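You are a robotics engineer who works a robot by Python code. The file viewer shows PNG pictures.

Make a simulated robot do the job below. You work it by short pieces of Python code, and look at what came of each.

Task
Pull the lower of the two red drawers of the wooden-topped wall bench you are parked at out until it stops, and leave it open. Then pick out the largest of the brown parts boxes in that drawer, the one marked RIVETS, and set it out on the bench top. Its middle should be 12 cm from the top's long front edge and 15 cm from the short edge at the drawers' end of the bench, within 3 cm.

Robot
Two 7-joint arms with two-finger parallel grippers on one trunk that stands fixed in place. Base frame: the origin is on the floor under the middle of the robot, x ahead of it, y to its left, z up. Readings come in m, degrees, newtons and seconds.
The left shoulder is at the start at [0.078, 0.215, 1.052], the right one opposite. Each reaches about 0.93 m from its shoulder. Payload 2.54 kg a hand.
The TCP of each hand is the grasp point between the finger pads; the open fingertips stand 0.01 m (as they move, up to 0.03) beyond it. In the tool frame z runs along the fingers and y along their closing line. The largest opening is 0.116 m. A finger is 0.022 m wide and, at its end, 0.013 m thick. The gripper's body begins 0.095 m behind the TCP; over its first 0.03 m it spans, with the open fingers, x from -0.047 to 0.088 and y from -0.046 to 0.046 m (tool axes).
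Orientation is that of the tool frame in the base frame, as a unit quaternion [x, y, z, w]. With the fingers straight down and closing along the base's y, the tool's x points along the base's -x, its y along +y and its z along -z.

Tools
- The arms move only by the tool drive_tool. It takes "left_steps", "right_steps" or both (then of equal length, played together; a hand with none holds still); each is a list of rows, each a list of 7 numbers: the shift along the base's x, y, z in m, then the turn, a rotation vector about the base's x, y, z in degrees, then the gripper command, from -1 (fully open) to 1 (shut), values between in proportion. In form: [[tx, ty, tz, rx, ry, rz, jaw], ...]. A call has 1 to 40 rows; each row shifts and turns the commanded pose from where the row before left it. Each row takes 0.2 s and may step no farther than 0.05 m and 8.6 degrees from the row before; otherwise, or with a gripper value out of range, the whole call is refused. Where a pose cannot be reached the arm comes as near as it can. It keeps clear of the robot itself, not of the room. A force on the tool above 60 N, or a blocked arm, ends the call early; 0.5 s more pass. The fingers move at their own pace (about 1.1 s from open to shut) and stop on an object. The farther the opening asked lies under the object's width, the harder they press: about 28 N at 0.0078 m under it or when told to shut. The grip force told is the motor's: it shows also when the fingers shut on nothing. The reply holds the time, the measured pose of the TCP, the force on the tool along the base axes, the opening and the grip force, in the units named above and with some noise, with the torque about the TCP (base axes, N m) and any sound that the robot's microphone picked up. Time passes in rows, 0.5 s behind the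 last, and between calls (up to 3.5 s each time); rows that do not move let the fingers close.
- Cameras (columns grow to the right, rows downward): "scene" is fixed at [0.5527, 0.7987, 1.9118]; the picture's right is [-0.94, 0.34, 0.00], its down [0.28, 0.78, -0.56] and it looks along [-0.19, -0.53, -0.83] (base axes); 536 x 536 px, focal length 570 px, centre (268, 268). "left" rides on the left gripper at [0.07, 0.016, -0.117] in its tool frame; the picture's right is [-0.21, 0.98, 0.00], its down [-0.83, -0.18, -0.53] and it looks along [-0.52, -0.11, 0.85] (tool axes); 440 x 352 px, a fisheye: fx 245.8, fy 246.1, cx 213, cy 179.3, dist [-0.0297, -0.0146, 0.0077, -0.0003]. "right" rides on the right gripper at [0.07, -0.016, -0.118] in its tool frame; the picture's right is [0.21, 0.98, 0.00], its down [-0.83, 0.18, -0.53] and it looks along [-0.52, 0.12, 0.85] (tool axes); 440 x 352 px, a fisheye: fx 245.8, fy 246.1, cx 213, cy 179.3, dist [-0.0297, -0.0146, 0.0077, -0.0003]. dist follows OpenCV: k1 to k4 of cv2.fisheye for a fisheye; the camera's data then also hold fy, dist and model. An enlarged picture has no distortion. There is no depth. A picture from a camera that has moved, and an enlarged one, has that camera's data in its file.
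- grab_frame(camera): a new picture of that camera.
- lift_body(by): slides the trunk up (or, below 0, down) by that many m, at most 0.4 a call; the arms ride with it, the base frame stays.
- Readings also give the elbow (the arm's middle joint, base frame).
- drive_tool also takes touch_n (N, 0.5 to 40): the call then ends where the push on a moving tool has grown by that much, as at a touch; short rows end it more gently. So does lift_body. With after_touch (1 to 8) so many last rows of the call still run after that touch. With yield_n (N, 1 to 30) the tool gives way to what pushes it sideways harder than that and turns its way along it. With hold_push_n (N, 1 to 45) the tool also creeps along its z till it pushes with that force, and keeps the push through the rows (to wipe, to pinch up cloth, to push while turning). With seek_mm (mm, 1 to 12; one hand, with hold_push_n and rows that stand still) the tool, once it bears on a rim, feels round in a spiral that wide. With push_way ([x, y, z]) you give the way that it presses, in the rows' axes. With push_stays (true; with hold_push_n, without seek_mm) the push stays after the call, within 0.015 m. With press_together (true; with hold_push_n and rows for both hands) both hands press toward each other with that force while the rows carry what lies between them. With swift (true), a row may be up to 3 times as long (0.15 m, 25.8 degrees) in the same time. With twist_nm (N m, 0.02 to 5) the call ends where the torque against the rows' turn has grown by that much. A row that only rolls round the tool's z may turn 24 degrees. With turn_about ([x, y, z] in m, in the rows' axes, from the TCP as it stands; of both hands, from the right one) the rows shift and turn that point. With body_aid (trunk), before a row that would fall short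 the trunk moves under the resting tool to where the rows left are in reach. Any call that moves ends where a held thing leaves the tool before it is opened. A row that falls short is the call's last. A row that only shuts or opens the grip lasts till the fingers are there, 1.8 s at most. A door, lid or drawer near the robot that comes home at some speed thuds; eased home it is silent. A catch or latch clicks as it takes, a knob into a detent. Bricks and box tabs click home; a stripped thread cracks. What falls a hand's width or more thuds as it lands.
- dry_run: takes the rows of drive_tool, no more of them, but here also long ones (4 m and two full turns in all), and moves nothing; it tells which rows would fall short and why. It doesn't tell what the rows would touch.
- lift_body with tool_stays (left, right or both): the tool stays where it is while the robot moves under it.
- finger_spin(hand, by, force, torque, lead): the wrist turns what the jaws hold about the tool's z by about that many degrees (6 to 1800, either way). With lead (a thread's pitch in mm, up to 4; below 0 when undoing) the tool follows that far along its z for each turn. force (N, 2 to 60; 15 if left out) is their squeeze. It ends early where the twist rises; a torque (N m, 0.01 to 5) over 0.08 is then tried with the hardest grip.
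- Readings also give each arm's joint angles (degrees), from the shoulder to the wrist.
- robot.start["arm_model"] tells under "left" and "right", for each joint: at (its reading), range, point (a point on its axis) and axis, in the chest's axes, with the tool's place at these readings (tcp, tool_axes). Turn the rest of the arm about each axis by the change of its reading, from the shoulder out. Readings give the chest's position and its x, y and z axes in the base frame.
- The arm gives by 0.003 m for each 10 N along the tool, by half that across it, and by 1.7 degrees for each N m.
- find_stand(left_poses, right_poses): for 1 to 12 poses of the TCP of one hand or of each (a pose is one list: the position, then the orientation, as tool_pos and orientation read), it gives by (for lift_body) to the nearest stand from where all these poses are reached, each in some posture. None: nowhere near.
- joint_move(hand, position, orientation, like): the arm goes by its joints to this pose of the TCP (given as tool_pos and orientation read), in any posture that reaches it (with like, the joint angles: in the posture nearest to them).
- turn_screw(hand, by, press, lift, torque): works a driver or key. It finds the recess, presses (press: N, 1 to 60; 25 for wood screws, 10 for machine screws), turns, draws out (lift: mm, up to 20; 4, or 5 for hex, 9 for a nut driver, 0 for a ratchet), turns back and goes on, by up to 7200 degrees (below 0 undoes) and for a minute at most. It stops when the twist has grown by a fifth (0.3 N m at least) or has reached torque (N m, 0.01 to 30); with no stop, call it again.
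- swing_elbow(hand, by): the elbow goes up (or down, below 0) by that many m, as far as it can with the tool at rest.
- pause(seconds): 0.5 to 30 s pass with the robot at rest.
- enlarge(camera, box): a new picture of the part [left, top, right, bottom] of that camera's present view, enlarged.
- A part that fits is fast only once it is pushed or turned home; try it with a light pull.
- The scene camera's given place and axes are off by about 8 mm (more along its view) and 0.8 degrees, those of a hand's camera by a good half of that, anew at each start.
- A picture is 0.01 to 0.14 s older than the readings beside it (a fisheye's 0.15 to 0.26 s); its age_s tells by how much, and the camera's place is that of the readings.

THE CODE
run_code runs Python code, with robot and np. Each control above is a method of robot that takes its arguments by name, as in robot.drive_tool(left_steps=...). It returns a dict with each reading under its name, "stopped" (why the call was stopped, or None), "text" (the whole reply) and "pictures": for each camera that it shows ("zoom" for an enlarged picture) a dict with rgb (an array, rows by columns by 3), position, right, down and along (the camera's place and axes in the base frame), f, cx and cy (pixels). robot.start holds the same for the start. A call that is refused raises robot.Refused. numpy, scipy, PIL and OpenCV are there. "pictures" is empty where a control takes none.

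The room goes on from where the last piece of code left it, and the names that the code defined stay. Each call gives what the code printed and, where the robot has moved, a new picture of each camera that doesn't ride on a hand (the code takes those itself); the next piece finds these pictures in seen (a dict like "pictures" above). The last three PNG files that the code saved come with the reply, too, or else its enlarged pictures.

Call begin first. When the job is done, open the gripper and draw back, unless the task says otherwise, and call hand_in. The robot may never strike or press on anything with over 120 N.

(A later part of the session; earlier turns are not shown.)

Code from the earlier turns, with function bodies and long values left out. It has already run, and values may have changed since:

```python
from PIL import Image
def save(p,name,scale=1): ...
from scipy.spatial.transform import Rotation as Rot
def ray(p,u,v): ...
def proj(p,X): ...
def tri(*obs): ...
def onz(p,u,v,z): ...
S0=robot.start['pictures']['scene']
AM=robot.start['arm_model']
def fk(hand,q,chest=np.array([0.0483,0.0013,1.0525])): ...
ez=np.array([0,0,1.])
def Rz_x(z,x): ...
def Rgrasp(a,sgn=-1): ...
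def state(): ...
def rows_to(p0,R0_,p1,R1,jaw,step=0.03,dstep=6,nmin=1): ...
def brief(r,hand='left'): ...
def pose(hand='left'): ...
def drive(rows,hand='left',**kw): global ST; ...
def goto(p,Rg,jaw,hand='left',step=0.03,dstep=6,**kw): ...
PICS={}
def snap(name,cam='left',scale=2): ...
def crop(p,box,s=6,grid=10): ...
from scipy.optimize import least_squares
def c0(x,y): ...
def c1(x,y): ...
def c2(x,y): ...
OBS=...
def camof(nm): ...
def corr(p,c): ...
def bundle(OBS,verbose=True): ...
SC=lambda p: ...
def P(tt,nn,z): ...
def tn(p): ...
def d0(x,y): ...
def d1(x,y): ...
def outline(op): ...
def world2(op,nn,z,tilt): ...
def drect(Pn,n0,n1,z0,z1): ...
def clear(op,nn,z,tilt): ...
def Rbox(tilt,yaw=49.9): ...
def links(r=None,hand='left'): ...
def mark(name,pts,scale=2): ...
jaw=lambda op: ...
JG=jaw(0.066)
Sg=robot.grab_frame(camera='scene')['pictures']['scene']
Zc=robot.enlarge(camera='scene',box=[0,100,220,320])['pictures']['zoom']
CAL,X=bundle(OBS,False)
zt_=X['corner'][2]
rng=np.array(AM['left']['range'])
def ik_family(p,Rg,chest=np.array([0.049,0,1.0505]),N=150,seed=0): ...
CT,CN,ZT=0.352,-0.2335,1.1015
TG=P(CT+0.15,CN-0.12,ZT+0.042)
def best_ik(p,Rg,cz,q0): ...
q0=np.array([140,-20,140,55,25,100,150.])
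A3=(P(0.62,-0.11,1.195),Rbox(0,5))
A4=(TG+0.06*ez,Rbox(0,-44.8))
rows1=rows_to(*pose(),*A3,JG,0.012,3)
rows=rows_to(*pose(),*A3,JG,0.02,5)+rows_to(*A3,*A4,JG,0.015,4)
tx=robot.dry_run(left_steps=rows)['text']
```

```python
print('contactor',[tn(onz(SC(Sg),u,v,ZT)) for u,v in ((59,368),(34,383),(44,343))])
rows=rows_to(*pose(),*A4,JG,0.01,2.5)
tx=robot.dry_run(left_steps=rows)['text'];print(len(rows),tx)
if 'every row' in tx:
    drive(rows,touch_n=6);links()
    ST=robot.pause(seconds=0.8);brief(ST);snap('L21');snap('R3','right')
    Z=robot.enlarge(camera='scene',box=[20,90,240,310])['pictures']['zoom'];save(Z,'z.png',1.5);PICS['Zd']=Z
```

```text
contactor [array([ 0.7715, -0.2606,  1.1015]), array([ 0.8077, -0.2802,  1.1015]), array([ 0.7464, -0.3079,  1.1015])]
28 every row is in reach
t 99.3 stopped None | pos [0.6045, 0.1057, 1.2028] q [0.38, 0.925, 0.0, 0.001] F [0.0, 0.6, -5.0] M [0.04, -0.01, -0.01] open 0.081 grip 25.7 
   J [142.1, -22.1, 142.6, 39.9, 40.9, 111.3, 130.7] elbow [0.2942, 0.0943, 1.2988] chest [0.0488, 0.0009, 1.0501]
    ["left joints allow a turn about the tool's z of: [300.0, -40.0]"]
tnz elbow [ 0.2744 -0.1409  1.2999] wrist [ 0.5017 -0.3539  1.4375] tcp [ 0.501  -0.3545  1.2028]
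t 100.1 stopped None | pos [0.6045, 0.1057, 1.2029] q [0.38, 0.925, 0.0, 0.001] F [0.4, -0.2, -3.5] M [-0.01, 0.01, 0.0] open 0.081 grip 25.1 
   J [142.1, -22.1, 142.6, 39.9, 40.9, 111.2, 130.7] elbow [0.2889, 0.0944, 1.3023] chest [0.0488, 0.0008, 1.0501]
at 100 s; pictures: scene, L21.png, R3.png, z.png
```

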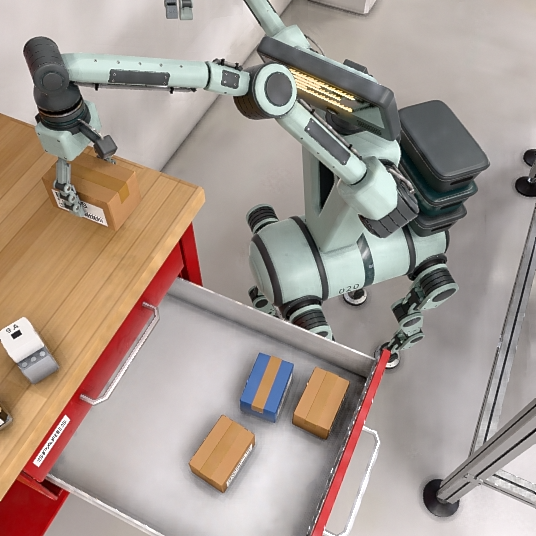

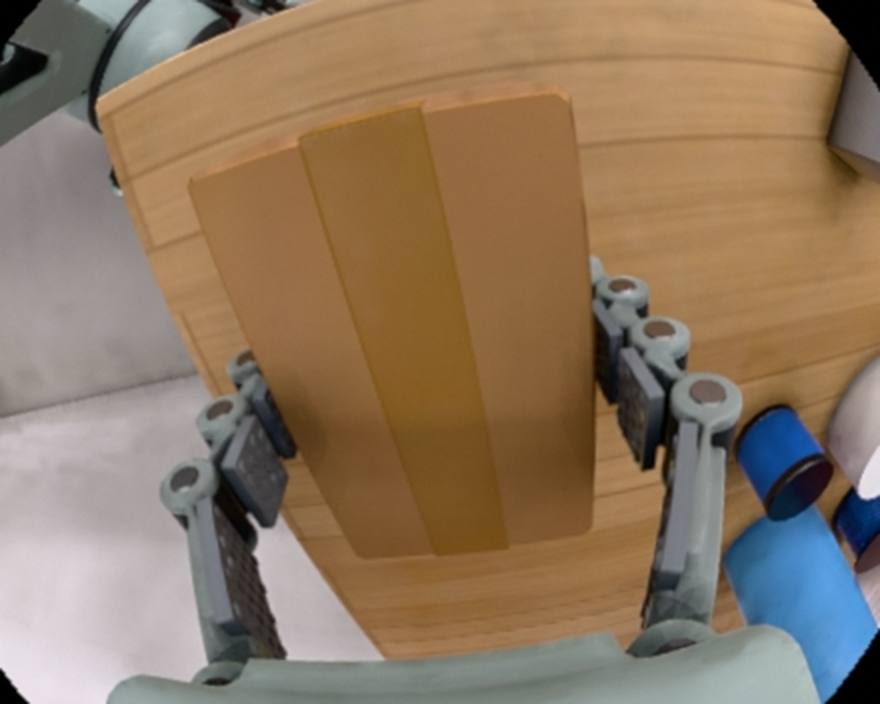

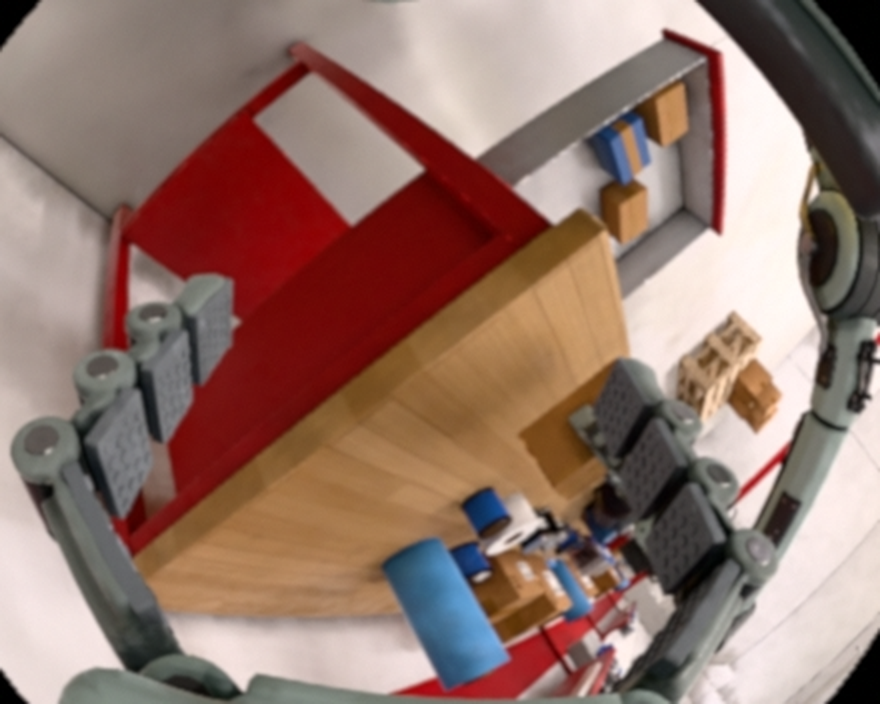

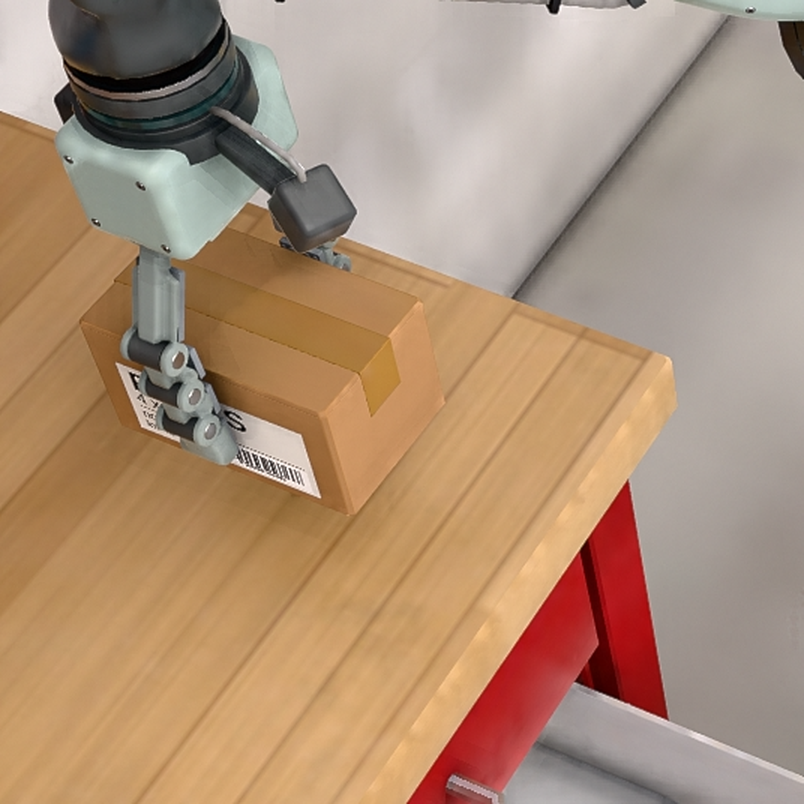

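```python
pl=corr(PICS['L21'],CAL['left'])
cn=tn(onz(pl,98/2,102/2,ZT));print('corner',cn,'short edge',tn(onz(pl,385/2,659/2,ZT)),tn(onz(pl,200/2,378/2,ZT)),'front',tn(onz(pl,300/2,5/2,ZT)))
ztop=pose()[0][2]+0.027
c=[tn(onz(pl,u/2,v/2,ztop)) for u,v in ((189,181),(570,92),(592,532),(358,558))];print(c,np.mean(c,0))
print('from short edge, from front edge',np.mean(c,0)[0]-cn[0],cn[1]-np.mean(c,0)[1])
ST=robot.lift_body(by=-0.045,touch_n=4);brief(ST);print(ST['right_tool_pos'])
```

```text
corner [ 0.3552 -0.234   1.1015] short edge [ 0.3519 -0.8067  1.1015] [ 0.3509 -0.4048  1.1015] front [ 0.4703 -0.2322  1.1015]
[array([ 0.4646, -0.2884,  1.2299]), array([ 0.5405, -0.2892,  1.2299]), array([ 0.5402, -0.416 ,  1.2299]), array([ 0.4639, -0.4109,  1.2299])] [ 0.5023 -0.3511  1.2299]
from short edge, from front edge 0.147066367418068 0.11711714636238005
t 103.4 stopped None | pos [0.6034, 0.106, 1.1582] q [0.38, 0.925, 0.0, 0.001] F [1.1, 0.6, -3.7] M [-0.02, -0.02, 0.0] open 0.081 grip 25.5 
   J [142.4, -21.9, 143.5, 40.4, 40.1, 110.8, 130.8] elbow [0.2896, 0.0924, 1.2601] chest [0.0497, -0.0006, 1.0075]
[0.3599, -0.21, 1.224]
at 103 s; pictures: scene
```

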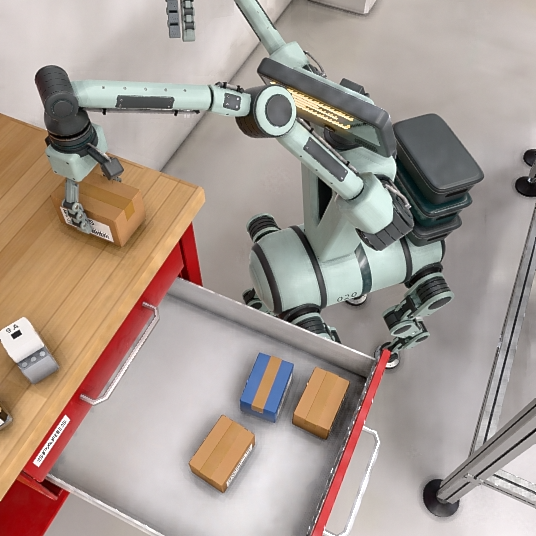

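```python
ST=robot.lift_body(by=-0.01,touch_n=3);brief(ST)
for i in range(4):
    if ST['stopped']:break
    ST=robot.lift_body(by=-0.004,touch_n=3);brief(ST)
    if ST['left_contact_force'][2]>-1.5:break
ST=robot.pause(seconds=0.8);brief(ST);links()
snap('L22');Z=robot.enlarge(camera='scene',box=[30,140,180,290])['pictures']['zoom'];save(Z,'z.png',1.5)
```

```text
t 104.5 stopped None | pos [0.6037, 0.1061, 1.1488] q [0.38, 0.925, 0.0, 0.001] F [-0.2, 1.1, -4.3] M [-0.03, 0.01, 0.03] open 0.081 grip 25.7 
   J [142.6, -22.0, 143.8, 40.6, 39.9, 110.7, 130.8] elbow [0.2948, 0.0966, 1.2477] chest [0.0488, -0.0003, 0.9974]
t 105.4 stopped the force on the tool changed by as much as was asked; the commanded pose is now the measured one | pos [0.605, 0.1034, 1.1483] q [0.38, 0.925, 0.0, 0.001] F [0.7, -0.4, -4.7] M [-0.03, -0.01, -0.03] open 0.081 grip 25.8 
   J [142.5, -22.0, 144.0, 40.5, 39.8, 110.6, 130.9] elbow [0.2948, 0.0966, 1.2477] chest [0.0487, -0.0004, 0.9972]
    ['stopped: the force on the tool changed by as much as was asked; the commanded pose is now the measured one']
t 106.2 stopped None | pos [0.605, 0.1036, 1.1485] q [0.38, 0.925, 0.0, 0.001] F [0.0, -0.4, -4.7] M [-0.04, -0.02, 0.0] open 0.081 grip 25.9 
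   J [142.5, -22.0, 144.0, 40.5, 39.8, 110.6, 131.0] elbow [0.2948, 0.0966, 1.2477] chest [0.0487, -0.0003, 0.9972]
tnz elbow [ 0.2726 -0.1405  1.2483] wrist [ 0.5003 -0.3551  1.3826] tcp [ 0.4998 -0.3563  1.1485]
at 106 s; pictures: scene, L22.png, z.png
```

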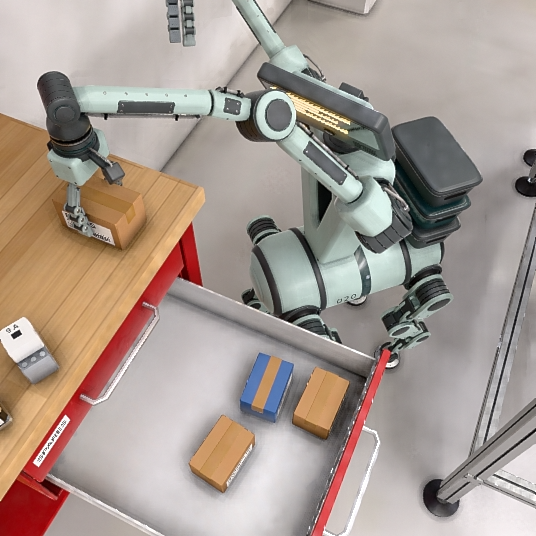

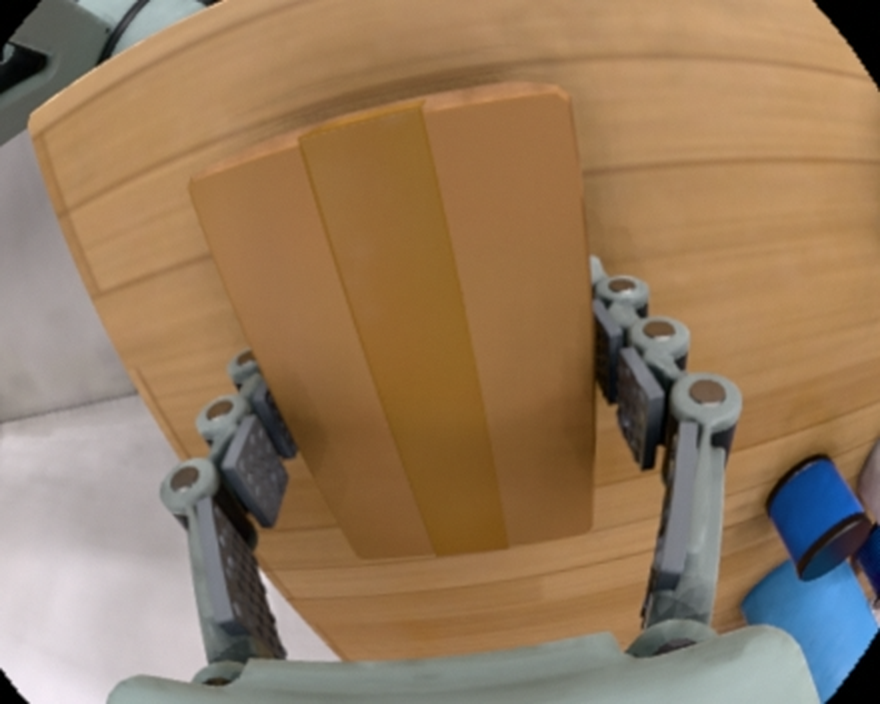

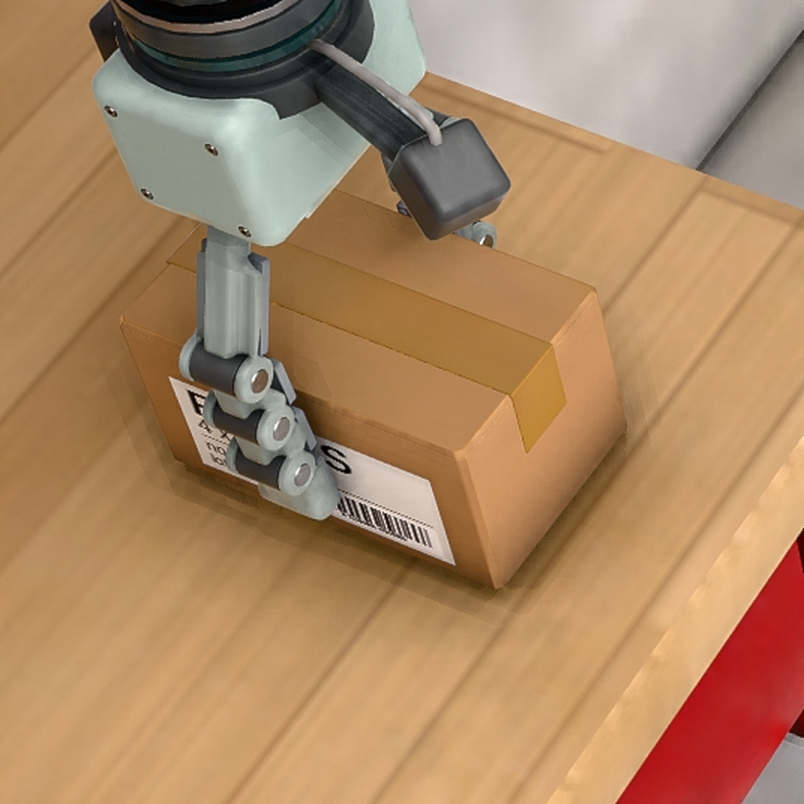

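```python
rows=[[0,0,-0.001,0,0,0,JG]]*12
print(robot.dry_run(left_steps=rows)['text'])
drive(rows,touch_n=5)
ST=robot.pause(seconds=0.8);brief(ST);links()
```

```text
every row is in reach
t 107.5 stopped stopped in row 4 (left hand): the force on the tool changed by as much as was asked; the commanded pose now lies on the row's line, as far along as the tool got | pos [0.6037, 0.1052, 1.1467] q [0.38, 0.925, 0.0, 0.001] F [0.7, -0.2, -5.0] M [-0.02, -0.01, 0.02] open 0.0806 grip 24.3 
   J [142.5, -22.0, 143.8, 40.7, 39.9, 110.5, 130.8] elbow [0.2918, 0.0965, 1.247] chest [0.0486, -0.0003, 0.9972]
    ["left joints allow a turn about the tool's z of: [300.0, -40.0]", "stopped in row 4 (left hand): the force on the tool changed by as much as was asked; the commanded pose now lies on the row's line, as far along as the tool got"]
t 108.3 stopped None | pos [0.6044, 0.1048, 1.1468] q [0.38, 0.925, 0.0, 0.001] F [0.6, 0.0, -4.4] M [-0.02, -0.03, 0.0] open 0.0806 grip 24.7 
   J [142.5, -22.1, 143.8, 40.6, 40.0, 110.5, 130.9] elbow [0.2919, 0.0954, 1.2501] chest [0.0487, -0.0002, 0.9972]
tnz elbow [ 0.2722 -0.1407  1.2482] wrist [ 0.5002 -0.355   1.3826] tcp [ 0.5002 -0.355   1.1468]
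at 108 s; pictures: scene
```

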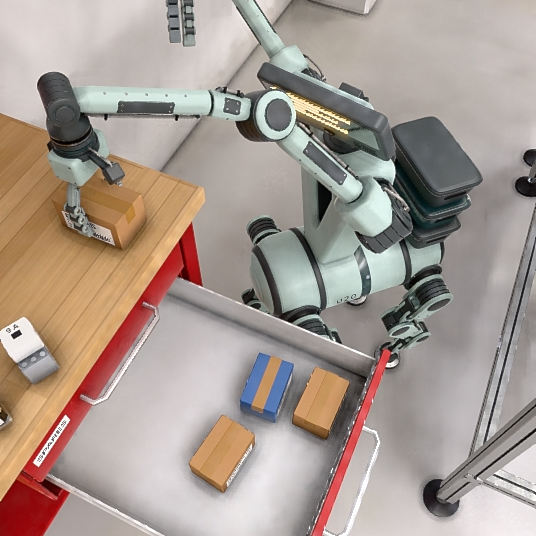

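```python
for i in range(6):
    r=robot.drive_tool(left_steps=[[0,0,-0.001,0,0,0,JG]]+[[0,0,0,0,0,0,JG]]*3);ST=r
    print(r['left_tool_pos'],r['left_contact_force'],r['left_moment'],r['left_opening'],r['stopped'])
    if r['left_contact_force'][2]>0.5:break
snap('L23');Z=robot.enlarge(camera='scene',box=[30,140,180,290])['pictures']['zoom'];save(Z,'z.png',1.5)
```

```text
[0.6039, 0.1045, 1.1467] [-0.4, -0.3, -3.3] [-0.09, -0.04, 0.01] 0.0806 None
[0.6039, 0.1046, 1.1466] [0.2, 0.1, 0.1] [-0.13, 0.09, 0.0] 0.0806 None
[0.6041, 0.105, 1.147] [1.6, -0.1, 2.4] [-0.09, 0.21, 0.0] 0.08 None
at 111 s; pictures: scene, L23.png, z.png
```

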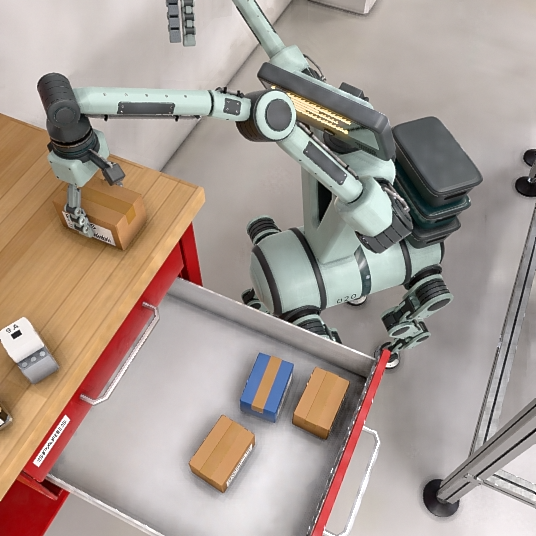

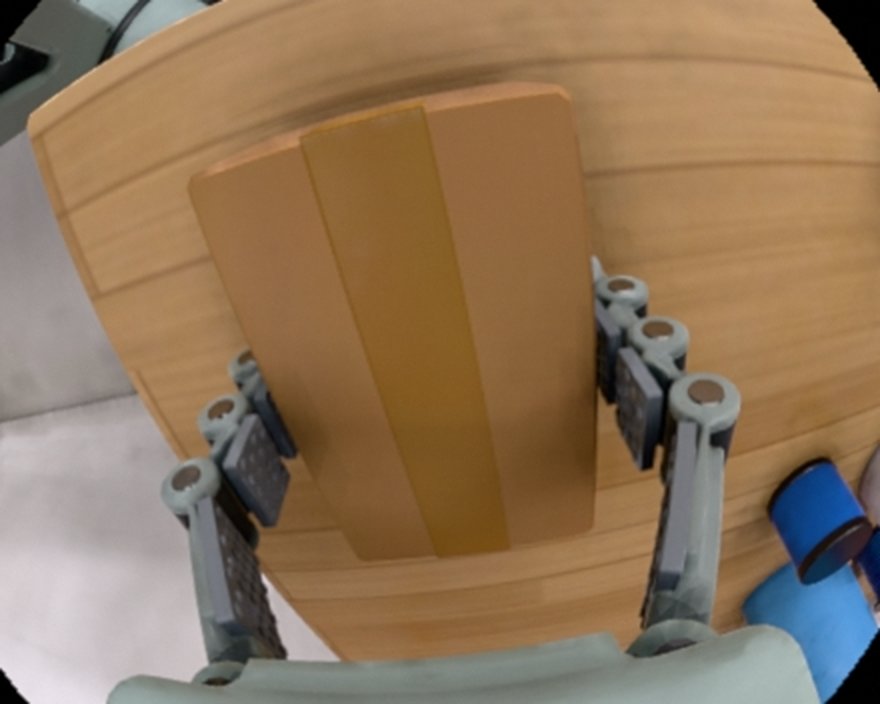

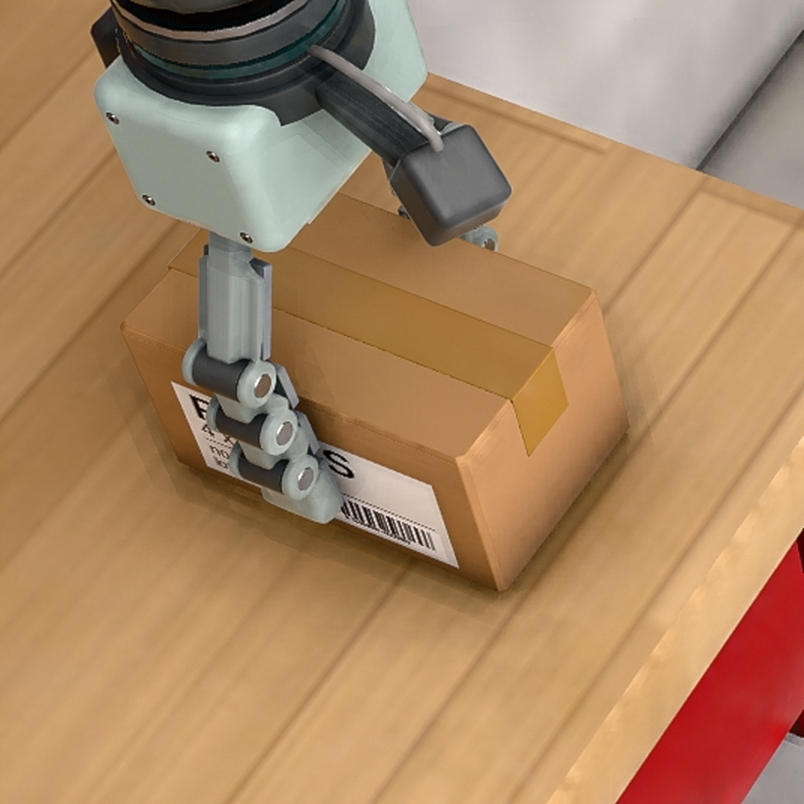

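```python
drive([[0,0,0,0,0,0,jaw(o)] for o in (0.074,0.078,0.082,0.086,0.09,0.098,0.106,0.116,0.116,0.116,0.116)])
snap('L24')
print(ST['trunk travel left (down, up)'])
up=ST['trunk travel left (down, up)'][1]
ST=robot.lift_body(by=float(up));brief(ST);links()
ST=robot.pause(seconds=0.5);snap('L25')
```

```text
t 115.5 stopped None | pos [0.6041, 0.1049, 1.1473] q [0.381, 0.925, -0.007, -0.002] F [-0.9, -0.3, 0.3] M [0.03, 0.0, 0.01] open 0.1153 grip 0.0 
   J [142.1, -21.7, 143.8, 40.2, 40.4, 111.1, 131.0] elbow [0.2921, 0.096, 1.2477] chest [0.0484, -0.0003, 0.9973]
    ["left joints allow a turn about the tool's z of: [300.0, -40.0]"]
[-0.234, 0.055]
t 116.7 stopped None | pos [0.604, 0.1055, 1.1997] q [0.381, 0.925, -0.006, -0.002] F [0.6, 0.2, -0.1] M [0.04, 0.02, -0.03] open 0.1153 grip 0.0 
   J [142.0, -21.5, 143.7, 39.5, 40.4, 111.4, 131.2] elbow [0.2954, 0.0981, 1.2983] chest [0.0482, 0.0006, 1.0506]
tnz elbow [ 0.2769 -0.1394  1.3007] wrist [ 0.5037 -0.3538  1.437 ] tcp [ 0.5005 -0.3542  1.1997]
at 117 s; pictures: scene, L24.png, L25.png
```

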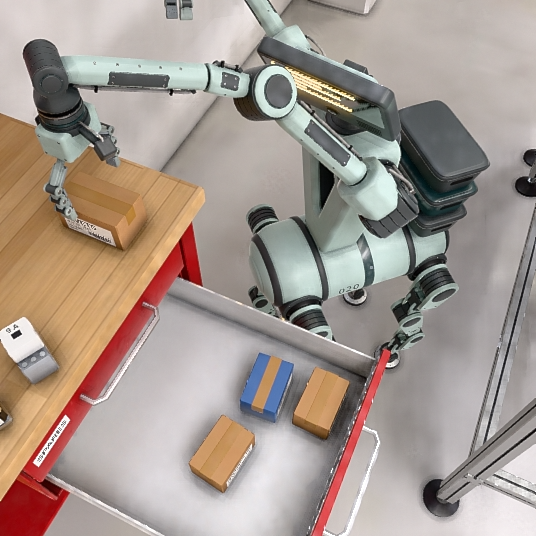

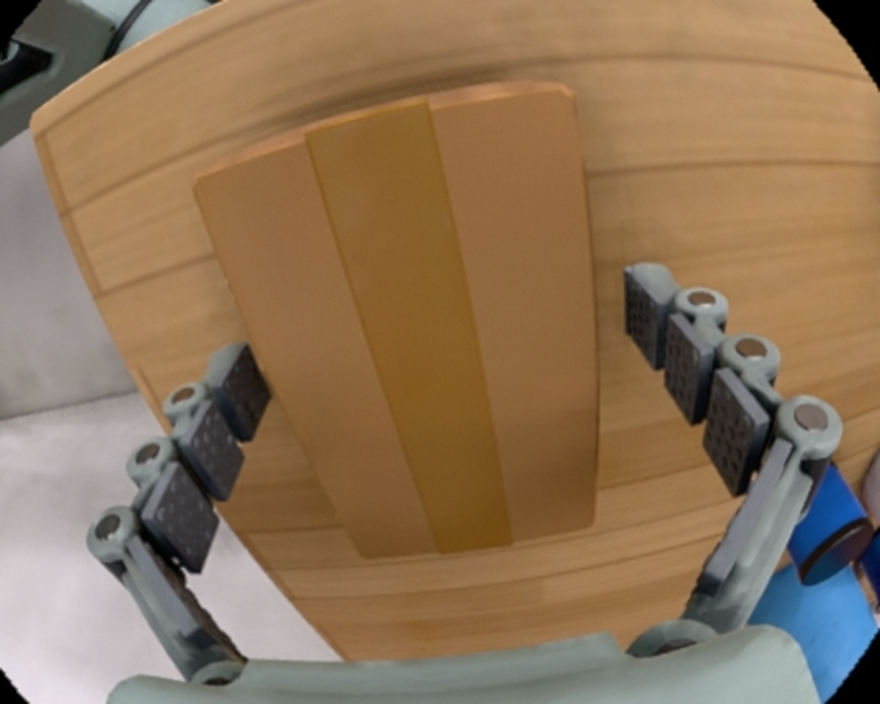

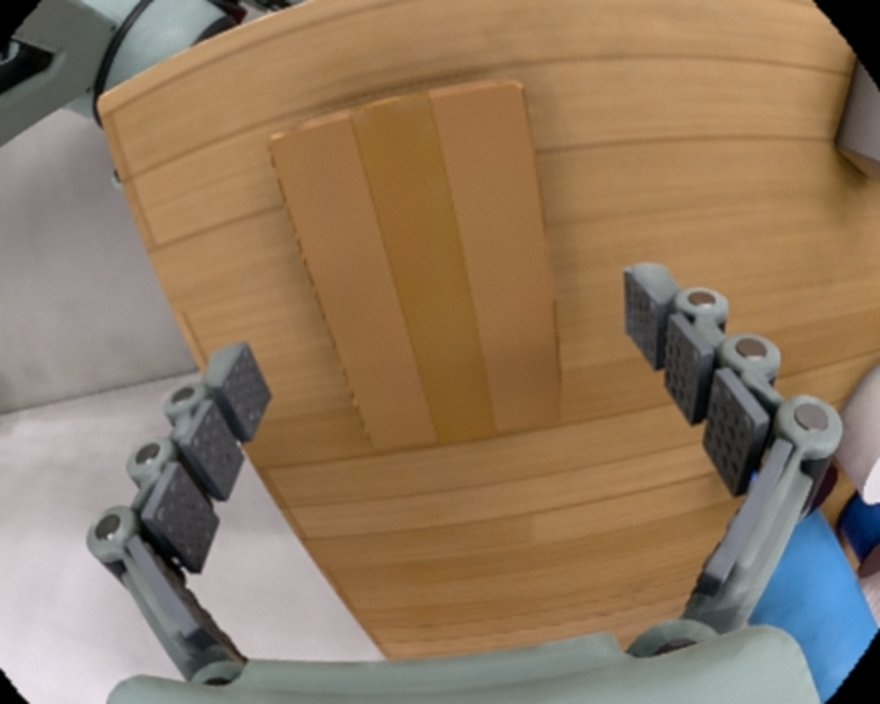

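```python
B1=(P(0.505,-0.24,1.222),Rbox(0,-44.8));B2=(P(0.55,-0.02,1.25),Rbox(0,-20))
rows=rows_to(*pose(),*B1,-1,0.012,3)+rows_to(*B1,*B2,-1,0.02,4)
tx=robot.dry_run(left_steps=rows)['text'];print(len(rows),tx)
if 'every row' in tx:
    drive(rows);links()
    ST=robot.pause(seconds=1.0);snap('L26')
    Z=robot.enlarge(camera='scene',box=[30,130,220,320])['pictures']['zoom'];save(Z,'z.png',1.5);PICS['Ze']=Z
    snap('R4','right')
pl=corr(PICS['L25'],CAL['left'])
cn=tn(onz(pl,100/2,99/2,ZT));c=[tn(onz(pl,u/2,v/2,ZT+0.07)) for u,v in ((270,137),(523,81),(560,422),(373,449))]
print(cn,c,'short, front:',np.mean(c,0)[0]-cn[0],cn[1]-np.mean(c,0)[1])
```

```text
22 left hand would fall short: row 4, 5, 6, 7, 8, 9, 10, 11, 12, 13, 14, 15, 16, 17, 18, 19, 20, 21, 22 (row 4: the arm would meet the robot's body; short by 0.01 m and 0.0 degrees; another posture of the arm reaches the last pose; with body_aid the robot looks for a place from which the rows are in reach)
[ 0.3555 -0.2339  1.1015] [array([ 0.4642, -0.2881,  1.1715]), array([ 0.5417, -0.2888,  1.1715]), array([ 0.5396, -0.4174,  1.1715]), array([ 0.4623, -0.4153,  1.1715])] short, front: 0.1464080749917604 0.11853458889156882
at 117 s; pictures: scene
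```

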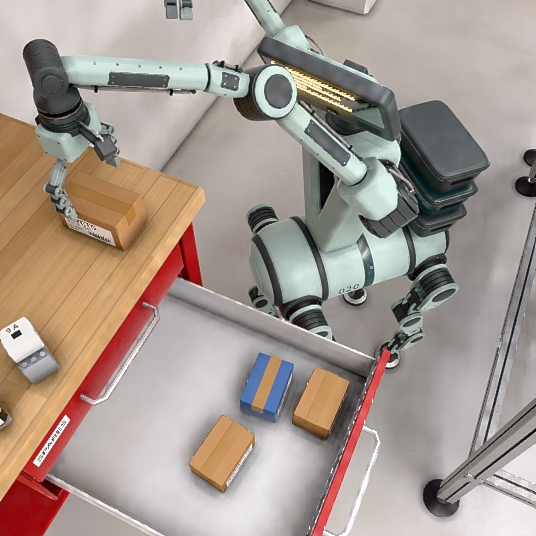

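```python
B0=(P(0.52,-0.325,1.215),Rbox(0,-42));B1=(P(0.62,-0.11,1.23),Rbox(0,-5));B2=(P(0.59,0.04,1.24),Rbox(0,0))
rows=rows_to(*pose(),*B0,-1,0.008,3)+rows_to(*B0,*B1,-1,0.015,4)+rows_to(*B1,*B2,-1,0.02,4)
tx=robot.dry_run(left_steps=rows)['text'];print(len(rows),tx)
if 'every row' in tx:
    drive(rows);links()
    ST=robot.pause(seconds=1.0);snap('L26')
    Z=robot.enlarge(camera='scene',box=[30,130,220,320])['pictures']['zoom'];save(Z,'z.png',1.5);PICS['Ze']=Z
    snap('R4','right')
```

```text
29 every row is in reach
t 123.5 stopped None | pos [0.3893, 0.4469, 1.2426] q [0.002, 1.0, 0.0, 0.002] F [-0.7, -0.2, 0.1] M [-0.02, 0.0, -0.01] open 0.1153 grip 0.0 
   J [161.4, -8.5, 117.5, 74.6, 21.1, 103.0, 124.0] elbow [0.1964, 0.1839, 1.3798] chest [0.0471, 0.0005, 1.0514]
    ["left joints allow a turn about the tool's z of: [0.0, -60.0]"]
tnz elbow [ 0.2675 -0.0121  1.379 ] wrist [0.59   0.0416 1.4743] tcp [0.5914 0.0387 1.2426]
at 124 s; pictures: scene, L26.png, z.png, R4.png
```

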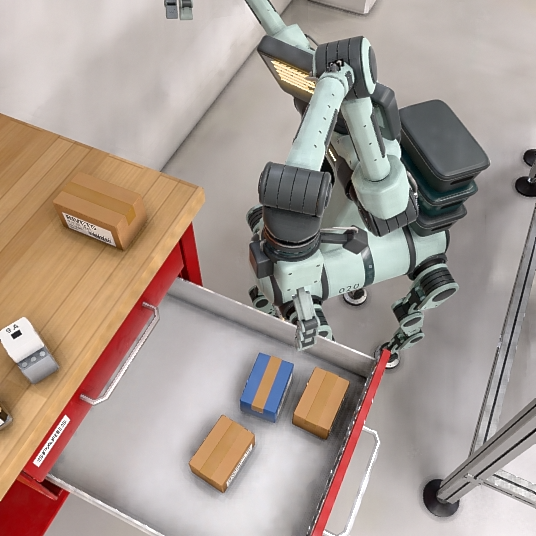

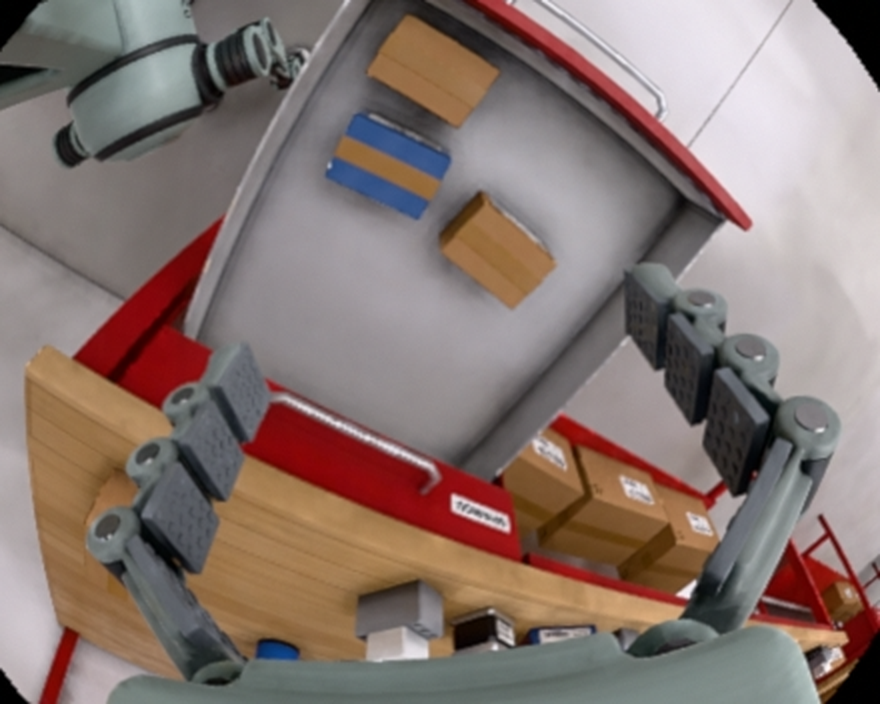

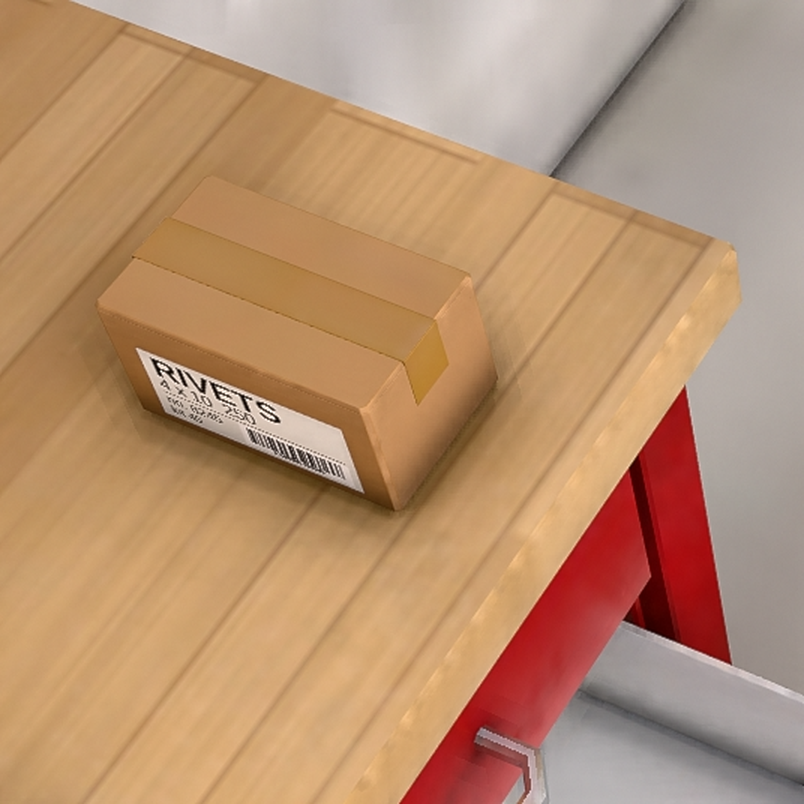

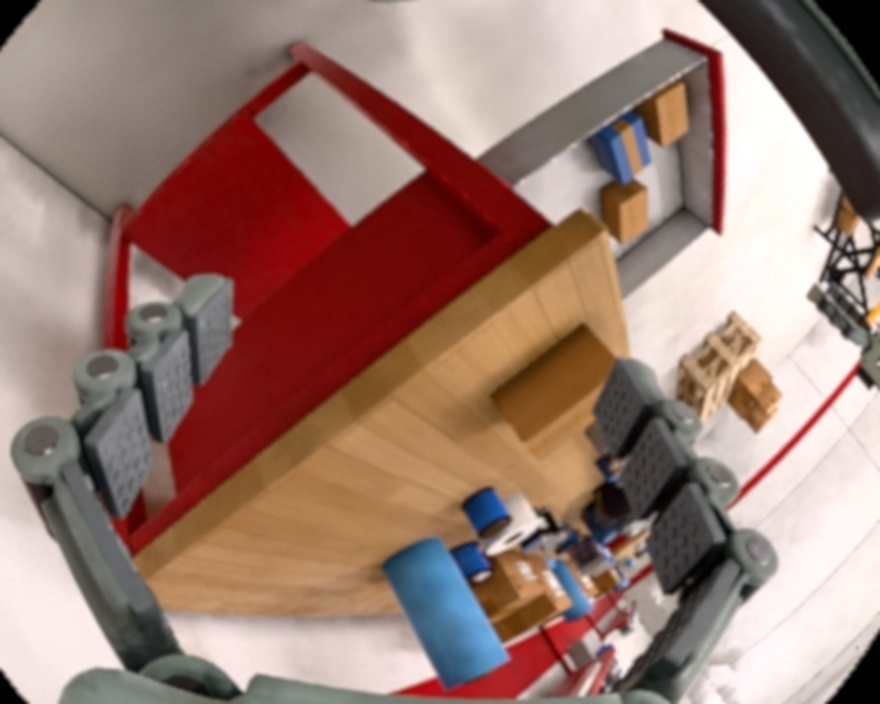

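```python
ps=SC(PICS['Ze'])
b=[tn(onz(ps,u/1.5,v/1.5,ZT)) for u,v in ((143,409),(397,512),(499,380))];cn=tn(onz(ps,735/1.5,246/1.5,ZT))
mid=(b[0]+b[2])/2;print(b,cn,'from short edge %.3f, from front edge %.3f'%(mid[0]-cn[0],cn[1]-mid[1]))
now=robot.grab_frame(camera='scene')['pictures']['scene']
def red_x(img,row):
    a=img[row].astype(int);m=np.where((a[:,0]>150)&(a[:,1]<90)&(np.arange(536)>300))[0];return (m.min(),m.max())
print([(red_x(Sg['rgb'],r_),red_x(now['rgb'],r_)) for r_ in (380,440,510)])
# drawer face position vs. the start, from the front's top edge
print('front n',[tn(onz(SC(now),red_x(now['rgb'],r_)[1],r_,0.917))[1] for r_ in (380,440,510)],'shut: -0.256')
a=Image.fromarray(np.hstack([S0['rgb'],now['rgb']]));a.save('cmp.png')
```

```text
[array([ 0.5408, -0.4188,  1.1015]), array([ 0.5407, -0.2908,  1.1015]), array([ 0.4625, -0.2891,  1.1015])] [ 0.3513 -0.2331  1.1015] from short edge 0.150, from front edge 0.121
[((np.int64(372), np.int64(379)), (np.int64(372), np.int64(379))), ((np.int64(349), np.int64(356)), (np.int64(349), np.int64(356))), ((np.int64(322), np.int64(330)), (np.int64(322), np.int64(330)))]
front n [np.float64(0.19979032725953705), np.float64(0.19896811384649776), np.float64(0.19937726471968686)] shut: -0.256
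at 124 s; pictures: cmp.png
```

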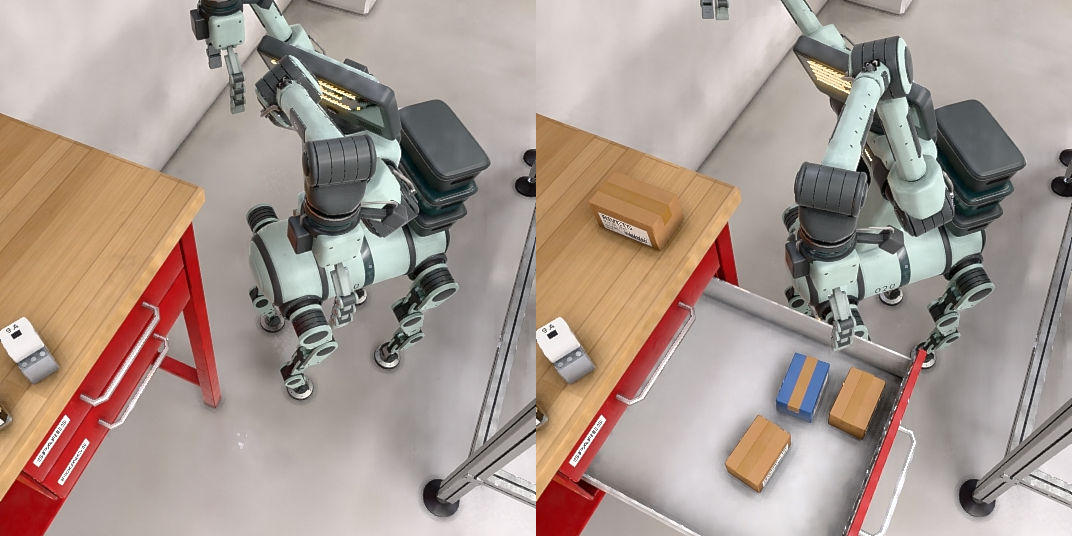

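Request:
hand_in()

```text
Handed in.
```

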